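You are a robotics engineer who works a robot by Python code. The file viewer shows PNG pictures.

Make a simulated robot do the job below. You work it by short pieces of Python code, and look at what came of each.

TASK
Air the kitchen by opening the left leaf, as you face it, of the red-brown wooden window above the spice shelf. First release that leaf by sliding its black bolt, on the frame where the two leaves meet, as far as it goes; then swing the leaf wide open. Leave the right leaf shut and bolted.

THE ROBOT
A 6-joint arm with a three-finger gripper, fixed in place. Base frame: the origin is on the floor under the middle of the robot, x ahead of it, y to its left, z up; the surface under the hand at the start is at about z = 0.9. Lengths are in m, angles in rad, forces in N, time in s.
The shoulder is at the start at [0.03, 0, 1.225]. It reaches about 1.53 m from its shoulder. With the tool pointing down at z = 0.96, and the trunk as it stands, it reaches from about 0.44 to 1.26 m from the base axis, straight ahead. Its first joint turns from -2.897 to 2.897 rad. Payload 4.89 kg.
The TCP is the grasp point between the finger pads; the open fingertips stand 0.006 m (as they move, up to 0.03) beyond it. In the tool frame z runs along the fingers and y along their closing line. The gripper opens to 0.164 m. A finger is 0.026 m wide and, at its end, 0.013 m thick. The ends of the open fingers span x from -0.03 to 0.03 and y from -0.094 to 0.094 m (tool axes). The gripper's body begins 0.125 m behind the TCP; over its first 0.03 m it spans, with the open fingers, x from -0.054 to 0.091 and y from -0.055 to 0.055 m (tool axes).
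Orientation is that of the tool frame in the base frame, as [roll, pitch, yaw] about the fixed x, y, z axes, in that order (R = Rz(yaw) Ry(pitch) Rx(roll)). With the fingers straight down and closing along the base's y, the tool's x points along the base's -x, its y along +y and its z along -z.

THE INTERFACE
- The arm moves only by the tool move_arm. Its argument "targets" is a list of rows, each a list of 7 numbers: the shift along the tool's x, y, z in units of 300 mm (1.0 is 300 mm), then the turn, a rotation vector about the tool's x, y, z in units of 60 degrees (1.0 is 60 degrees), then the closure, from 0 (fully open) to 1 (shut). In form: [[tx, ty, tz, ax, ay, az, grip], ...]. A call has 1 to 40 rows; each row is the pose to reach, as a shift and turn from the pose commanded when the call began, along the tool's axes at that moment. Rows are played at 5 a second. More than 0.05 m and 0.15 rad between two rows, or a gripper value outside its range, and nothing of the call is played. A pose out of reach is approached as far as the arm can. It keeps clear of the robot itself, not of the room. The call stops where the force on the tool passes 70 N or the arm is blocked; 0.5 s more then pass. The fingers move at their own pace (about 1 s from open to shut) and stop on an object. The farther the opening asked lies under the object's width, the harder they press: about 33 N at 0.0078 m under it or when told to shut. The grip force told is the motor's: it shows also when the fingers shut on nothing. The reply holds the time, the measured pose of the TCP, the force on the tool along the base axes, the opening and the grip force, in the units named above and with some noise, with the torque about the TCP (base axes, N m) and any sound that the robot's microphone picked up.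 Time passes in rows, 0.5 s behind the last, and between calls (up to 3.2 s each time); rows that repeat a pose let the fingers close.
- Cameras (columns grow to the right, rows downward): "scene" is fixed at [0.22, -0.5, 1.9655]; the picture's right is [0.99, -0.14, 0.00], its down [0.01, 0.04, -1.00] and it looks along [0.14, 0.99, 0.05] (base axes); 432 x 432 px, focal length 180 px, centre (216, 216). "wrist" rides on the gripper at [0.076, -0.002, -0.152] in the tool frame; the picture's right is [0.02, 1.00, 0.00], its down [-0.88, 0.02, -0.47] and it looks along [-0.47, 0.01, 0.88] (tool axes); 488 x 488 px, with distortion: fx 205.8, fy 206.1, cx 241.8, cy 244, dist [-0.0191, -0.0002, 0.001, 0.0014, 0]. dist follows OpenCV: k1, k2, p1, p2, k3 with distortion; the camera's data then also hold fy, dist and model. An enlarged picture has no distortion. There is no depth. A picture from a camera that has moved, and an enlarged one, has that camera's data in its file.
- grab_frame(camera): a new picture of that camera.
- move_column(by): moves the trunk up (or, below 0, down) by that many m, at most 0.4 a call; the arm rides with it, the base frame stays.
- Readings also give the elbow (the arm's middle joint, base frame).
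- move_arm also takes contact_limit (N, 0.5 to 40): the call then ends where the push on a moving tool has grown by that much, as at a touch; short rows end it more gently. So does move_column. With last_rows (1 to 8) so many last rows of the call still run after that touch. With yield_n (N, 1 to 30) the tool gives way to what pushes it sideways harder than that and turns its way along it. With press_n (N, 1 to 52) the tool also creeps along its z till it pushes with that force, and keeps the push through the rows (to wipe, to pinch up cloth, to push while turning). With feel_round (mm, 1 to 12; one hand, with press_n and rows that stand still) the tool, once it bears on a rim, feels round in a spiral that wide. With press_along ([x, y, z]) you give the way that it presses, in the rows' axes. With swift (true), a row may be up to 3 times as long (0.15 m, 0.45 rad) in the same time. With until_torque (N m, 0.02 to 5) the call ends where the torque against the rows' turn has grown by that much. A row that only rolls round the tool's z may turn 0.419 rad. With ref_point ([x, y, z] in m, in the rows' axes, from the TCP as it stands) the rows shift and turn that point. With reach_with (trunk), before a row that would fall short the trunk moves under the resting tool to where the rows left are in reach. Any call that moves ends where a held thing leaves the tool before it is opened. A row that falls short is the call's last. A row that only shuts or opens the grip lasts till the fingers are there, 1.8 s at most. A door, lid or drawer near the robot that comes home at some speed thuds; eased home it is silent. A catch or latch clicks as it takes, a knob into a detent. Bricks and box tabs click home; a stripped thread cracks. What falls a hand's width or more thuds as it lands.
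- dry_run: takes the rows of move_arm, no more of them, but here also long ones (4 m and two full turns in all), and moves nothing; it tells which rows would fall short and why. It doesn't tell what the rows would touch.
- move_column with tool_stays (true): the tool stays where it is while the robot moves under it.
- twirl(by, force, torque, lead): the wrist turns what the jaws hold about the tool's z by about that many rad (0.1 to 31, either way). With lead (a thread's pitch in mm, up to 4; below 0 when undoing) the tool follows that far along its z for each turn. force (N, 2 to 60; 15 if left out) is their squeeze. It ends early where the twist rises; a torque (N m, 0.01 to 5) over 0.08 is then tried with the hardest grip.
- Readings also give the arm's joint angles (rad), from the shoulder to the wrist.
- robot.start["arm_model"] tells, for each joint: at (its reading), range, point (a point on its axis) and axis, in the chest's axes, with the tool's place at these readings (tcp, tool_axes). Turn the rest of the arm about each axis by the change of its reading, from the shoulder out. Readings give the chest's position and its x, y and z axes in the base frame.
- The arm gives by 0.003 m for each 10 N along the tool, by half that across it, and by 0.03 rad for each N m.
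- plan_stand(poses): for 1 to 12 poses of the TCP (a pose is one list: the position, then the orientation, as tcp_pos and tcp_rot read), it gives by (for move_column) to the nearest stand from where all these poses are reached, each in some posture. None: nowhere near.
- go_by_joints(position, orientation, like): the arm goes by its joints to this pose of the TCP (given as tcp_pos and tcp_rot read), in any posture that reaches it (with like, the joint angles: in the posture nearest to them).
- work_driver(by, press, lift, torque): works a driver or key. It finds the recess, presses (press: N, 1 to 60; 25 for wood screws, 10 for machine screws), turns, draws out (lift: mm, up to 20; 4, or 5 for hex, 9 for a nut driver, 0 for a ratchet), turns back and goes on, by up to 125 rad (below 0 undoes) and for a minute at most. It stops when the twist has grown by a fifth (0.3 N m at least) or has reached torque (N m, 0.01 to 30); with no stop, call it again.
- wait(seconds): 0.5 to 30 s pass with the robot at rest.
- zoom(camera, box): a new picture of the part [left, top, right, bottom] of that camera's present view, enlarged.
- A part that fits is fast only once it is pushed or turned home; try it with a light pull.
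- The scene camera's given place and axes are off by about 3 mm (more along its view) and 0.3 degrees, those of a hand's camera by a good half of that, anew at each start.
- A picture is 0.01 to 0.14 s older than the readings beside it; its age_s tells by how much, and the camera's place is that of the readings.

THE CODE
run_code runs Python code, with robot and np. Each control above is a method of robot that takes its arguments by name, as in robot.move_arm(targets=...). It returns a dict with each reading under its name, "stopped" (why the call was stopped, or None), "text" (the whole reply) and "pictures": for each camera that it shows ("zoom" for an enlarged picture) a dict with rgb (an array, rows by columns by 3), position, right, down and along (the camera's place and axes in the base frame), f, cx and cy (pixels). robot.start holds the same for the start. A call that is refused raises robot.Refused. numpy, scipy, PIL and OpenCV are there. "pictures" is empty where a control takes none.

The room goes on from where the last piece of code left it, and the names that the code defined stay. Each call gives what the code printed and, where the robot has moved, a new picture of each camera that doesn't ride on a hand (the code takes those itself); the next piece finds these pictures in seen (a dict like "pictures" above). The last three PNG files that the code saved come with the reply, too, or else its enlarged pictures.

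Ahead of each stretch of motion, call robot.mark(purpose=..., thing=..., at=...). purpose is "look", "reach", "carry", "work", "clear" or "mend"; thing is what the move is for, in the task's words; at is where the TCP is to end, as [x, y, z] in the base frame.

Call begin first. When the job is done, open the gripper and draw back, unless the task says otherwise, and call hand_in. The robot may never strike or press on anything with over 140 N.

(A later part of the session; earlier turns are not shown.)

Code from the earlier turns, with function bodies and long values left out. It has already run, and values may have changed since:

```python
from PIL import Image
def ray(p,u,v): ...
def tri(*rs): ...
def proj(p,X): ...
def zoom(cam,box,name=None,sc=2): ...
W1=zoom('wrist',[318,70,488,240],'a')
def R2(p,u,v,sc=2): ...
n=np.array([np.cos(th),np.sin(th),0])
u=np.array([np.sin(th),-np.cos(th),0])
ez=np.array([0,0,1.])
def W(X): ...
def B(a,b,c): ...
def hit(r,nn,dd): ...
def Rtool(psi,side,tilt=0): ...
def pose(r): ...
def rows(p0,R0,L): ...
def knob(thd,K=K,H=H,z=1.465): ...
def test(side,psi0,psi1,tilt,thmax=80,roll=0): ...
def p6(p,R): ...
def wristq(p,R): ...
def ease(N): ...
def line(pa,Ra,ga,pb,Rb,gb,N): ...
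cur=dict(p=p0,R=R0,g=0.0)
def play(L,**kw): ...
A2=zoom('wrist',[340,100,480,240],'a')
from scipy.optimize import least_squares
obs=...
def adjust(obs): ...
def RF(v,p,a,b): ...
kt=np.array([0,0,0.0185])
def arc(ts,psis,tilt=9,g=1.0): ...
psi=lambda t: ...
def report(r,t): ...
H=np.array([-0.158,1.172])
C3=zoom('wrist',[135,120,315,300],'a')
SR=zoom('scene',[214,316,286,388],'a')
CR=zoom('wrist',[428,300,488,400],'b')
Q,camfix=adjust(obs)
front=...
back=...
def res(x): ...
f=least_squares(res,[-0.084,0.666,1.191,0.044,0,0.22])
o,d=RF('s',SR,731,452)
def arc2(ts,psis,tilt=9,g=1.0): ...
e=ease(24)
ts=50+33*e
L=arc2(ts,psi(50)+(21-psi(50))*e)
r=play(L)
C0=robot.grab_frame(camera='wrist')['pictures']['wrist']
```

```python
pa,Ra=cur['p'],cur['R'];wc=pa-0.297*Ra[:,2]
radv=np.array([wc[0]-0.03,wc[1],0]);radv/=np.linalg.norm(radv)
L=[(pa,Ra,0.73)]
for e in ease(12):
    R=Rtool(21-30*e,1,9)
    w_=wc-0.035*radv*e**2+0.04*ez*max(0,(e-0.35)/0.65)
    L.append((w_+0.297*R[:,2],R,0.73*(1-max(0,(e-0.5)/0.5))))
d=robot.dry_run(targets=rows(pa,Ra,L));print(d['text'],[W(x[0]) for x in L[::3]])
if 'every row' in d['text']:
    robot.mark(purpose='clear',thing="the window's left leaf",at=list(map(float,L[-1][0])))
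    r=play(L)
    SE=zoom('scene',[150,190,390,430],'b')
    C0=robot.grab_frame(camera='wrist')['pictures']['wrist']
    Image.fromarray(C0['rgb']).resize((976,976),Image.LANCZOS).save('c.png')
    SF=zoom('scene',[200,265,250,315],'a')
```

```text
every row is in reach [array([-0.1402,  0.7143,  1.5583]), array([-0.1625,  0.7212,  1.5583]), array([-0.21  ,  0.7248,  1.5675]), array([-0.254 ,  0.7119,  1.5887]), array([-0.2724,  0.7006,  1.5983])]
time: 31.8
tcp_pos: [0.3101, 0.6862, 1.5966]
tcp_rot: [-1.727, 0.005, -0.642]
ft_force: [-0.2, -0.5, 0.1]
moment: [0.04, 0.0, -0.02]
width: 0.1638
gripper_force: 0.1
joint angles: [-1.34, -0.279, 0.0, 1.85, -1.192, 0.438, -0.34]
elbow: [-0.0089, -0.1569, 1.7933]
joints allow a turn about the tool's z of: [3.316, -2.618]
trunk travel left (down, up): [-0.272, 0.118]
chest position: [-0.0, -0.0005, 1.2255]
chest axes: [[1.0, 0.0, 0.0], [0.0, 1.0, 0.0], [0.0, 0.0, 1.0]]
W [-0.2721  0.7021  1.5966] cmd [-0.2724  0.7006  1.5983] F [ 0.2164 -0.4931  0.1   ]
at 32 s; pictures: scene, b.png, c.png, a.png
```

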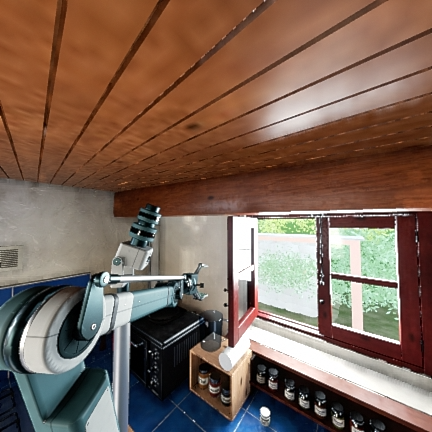

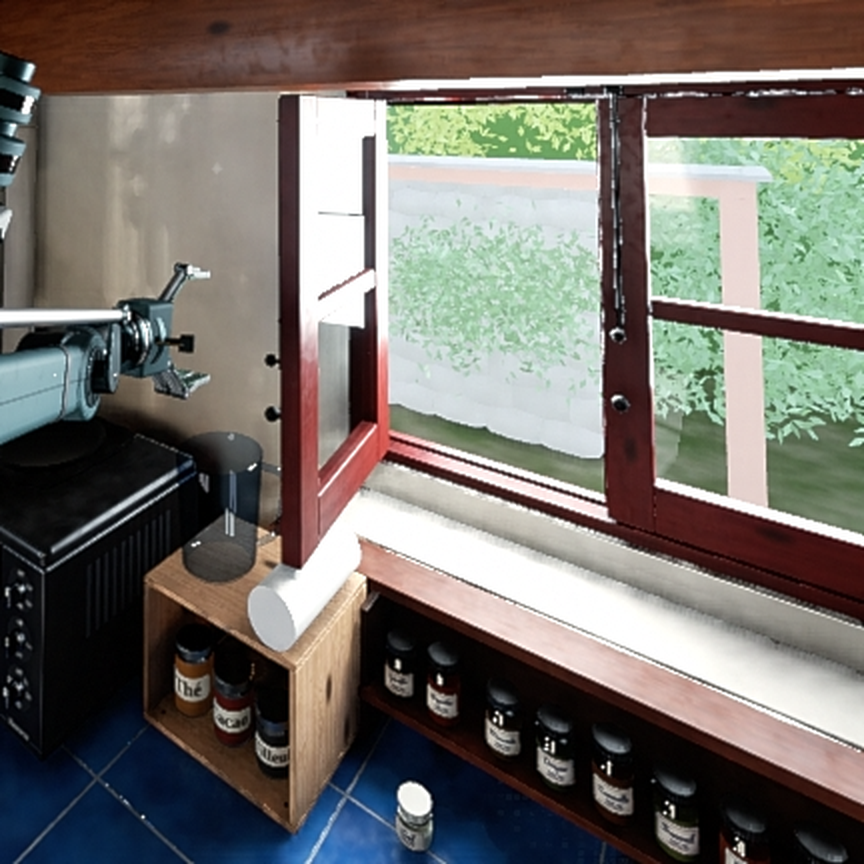

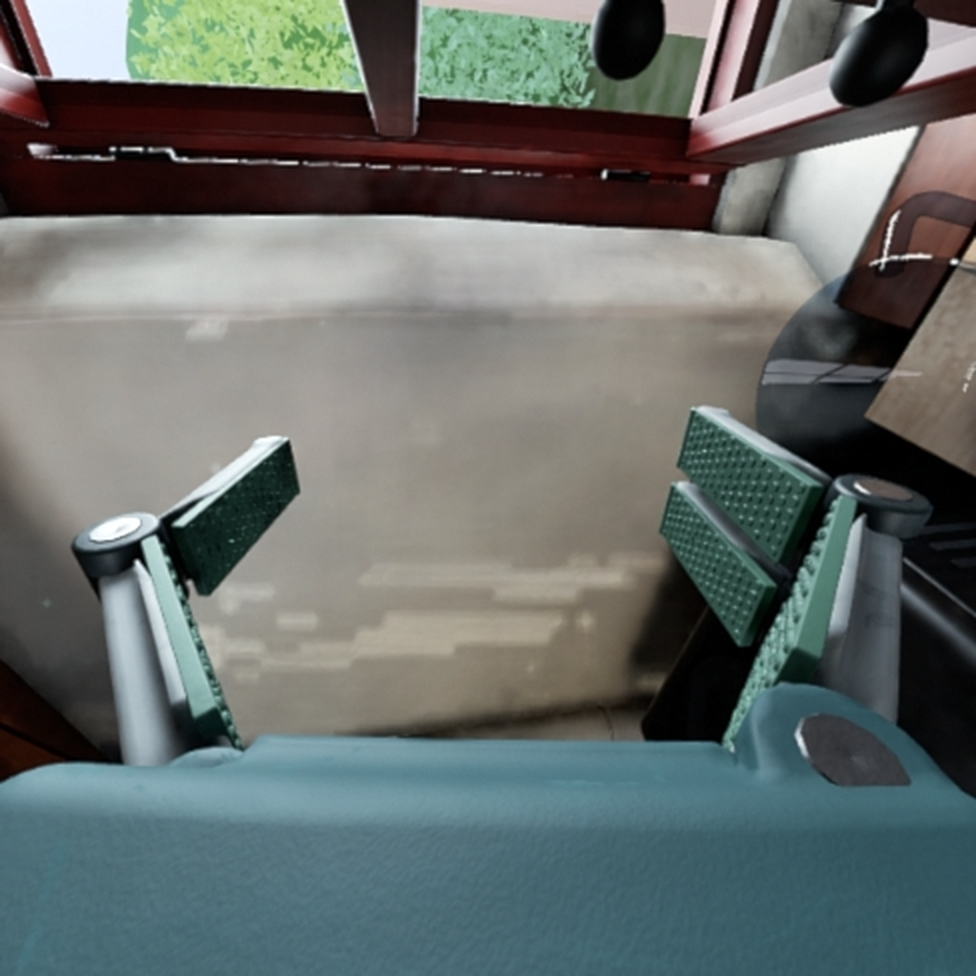

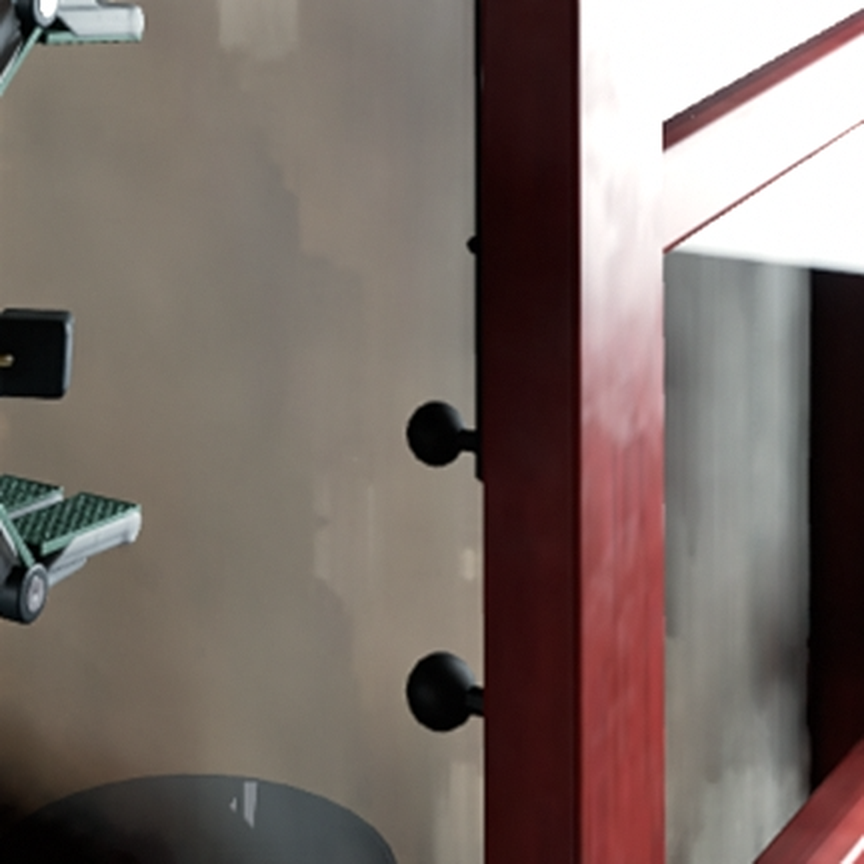

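```python
a=W(hit(RF('s',SF,436,434),n,0.731));b=W(hit(RF('s',SF,441,692),n,0.731));print(a,b,'spacing',a[2]-b[2],'was',Q['boltL'][2]-Q['knobL'][2])
for Hh in([-0.158,1.172],[-0.165,1.168]):
    d0=W(Q['boltL'])[:2]-Hh;d=a[:2]-Hh;print(np.degrees(np.arctan2(d0[1],d0[0])-np.arctan2(d[1],d[0])))
zoom('scene',[270,205,380,315],'a');
```

```text
[-0.1285  0.731   1.5569] [-0.1267  0.731   1.4675] spacing 0.08939999999999992 was 0.11957831408881892
82.29356812972792
81.92966518741255
at 32 s; pictures: a.png
```

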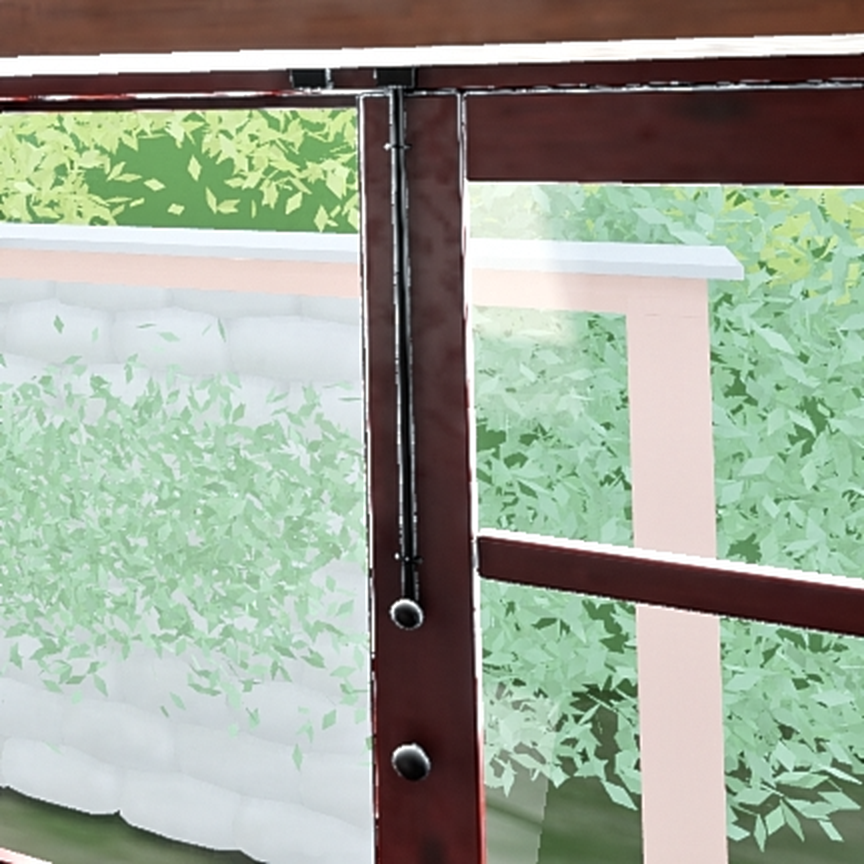

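Request:
hand_in()

```text
Handed in.
```

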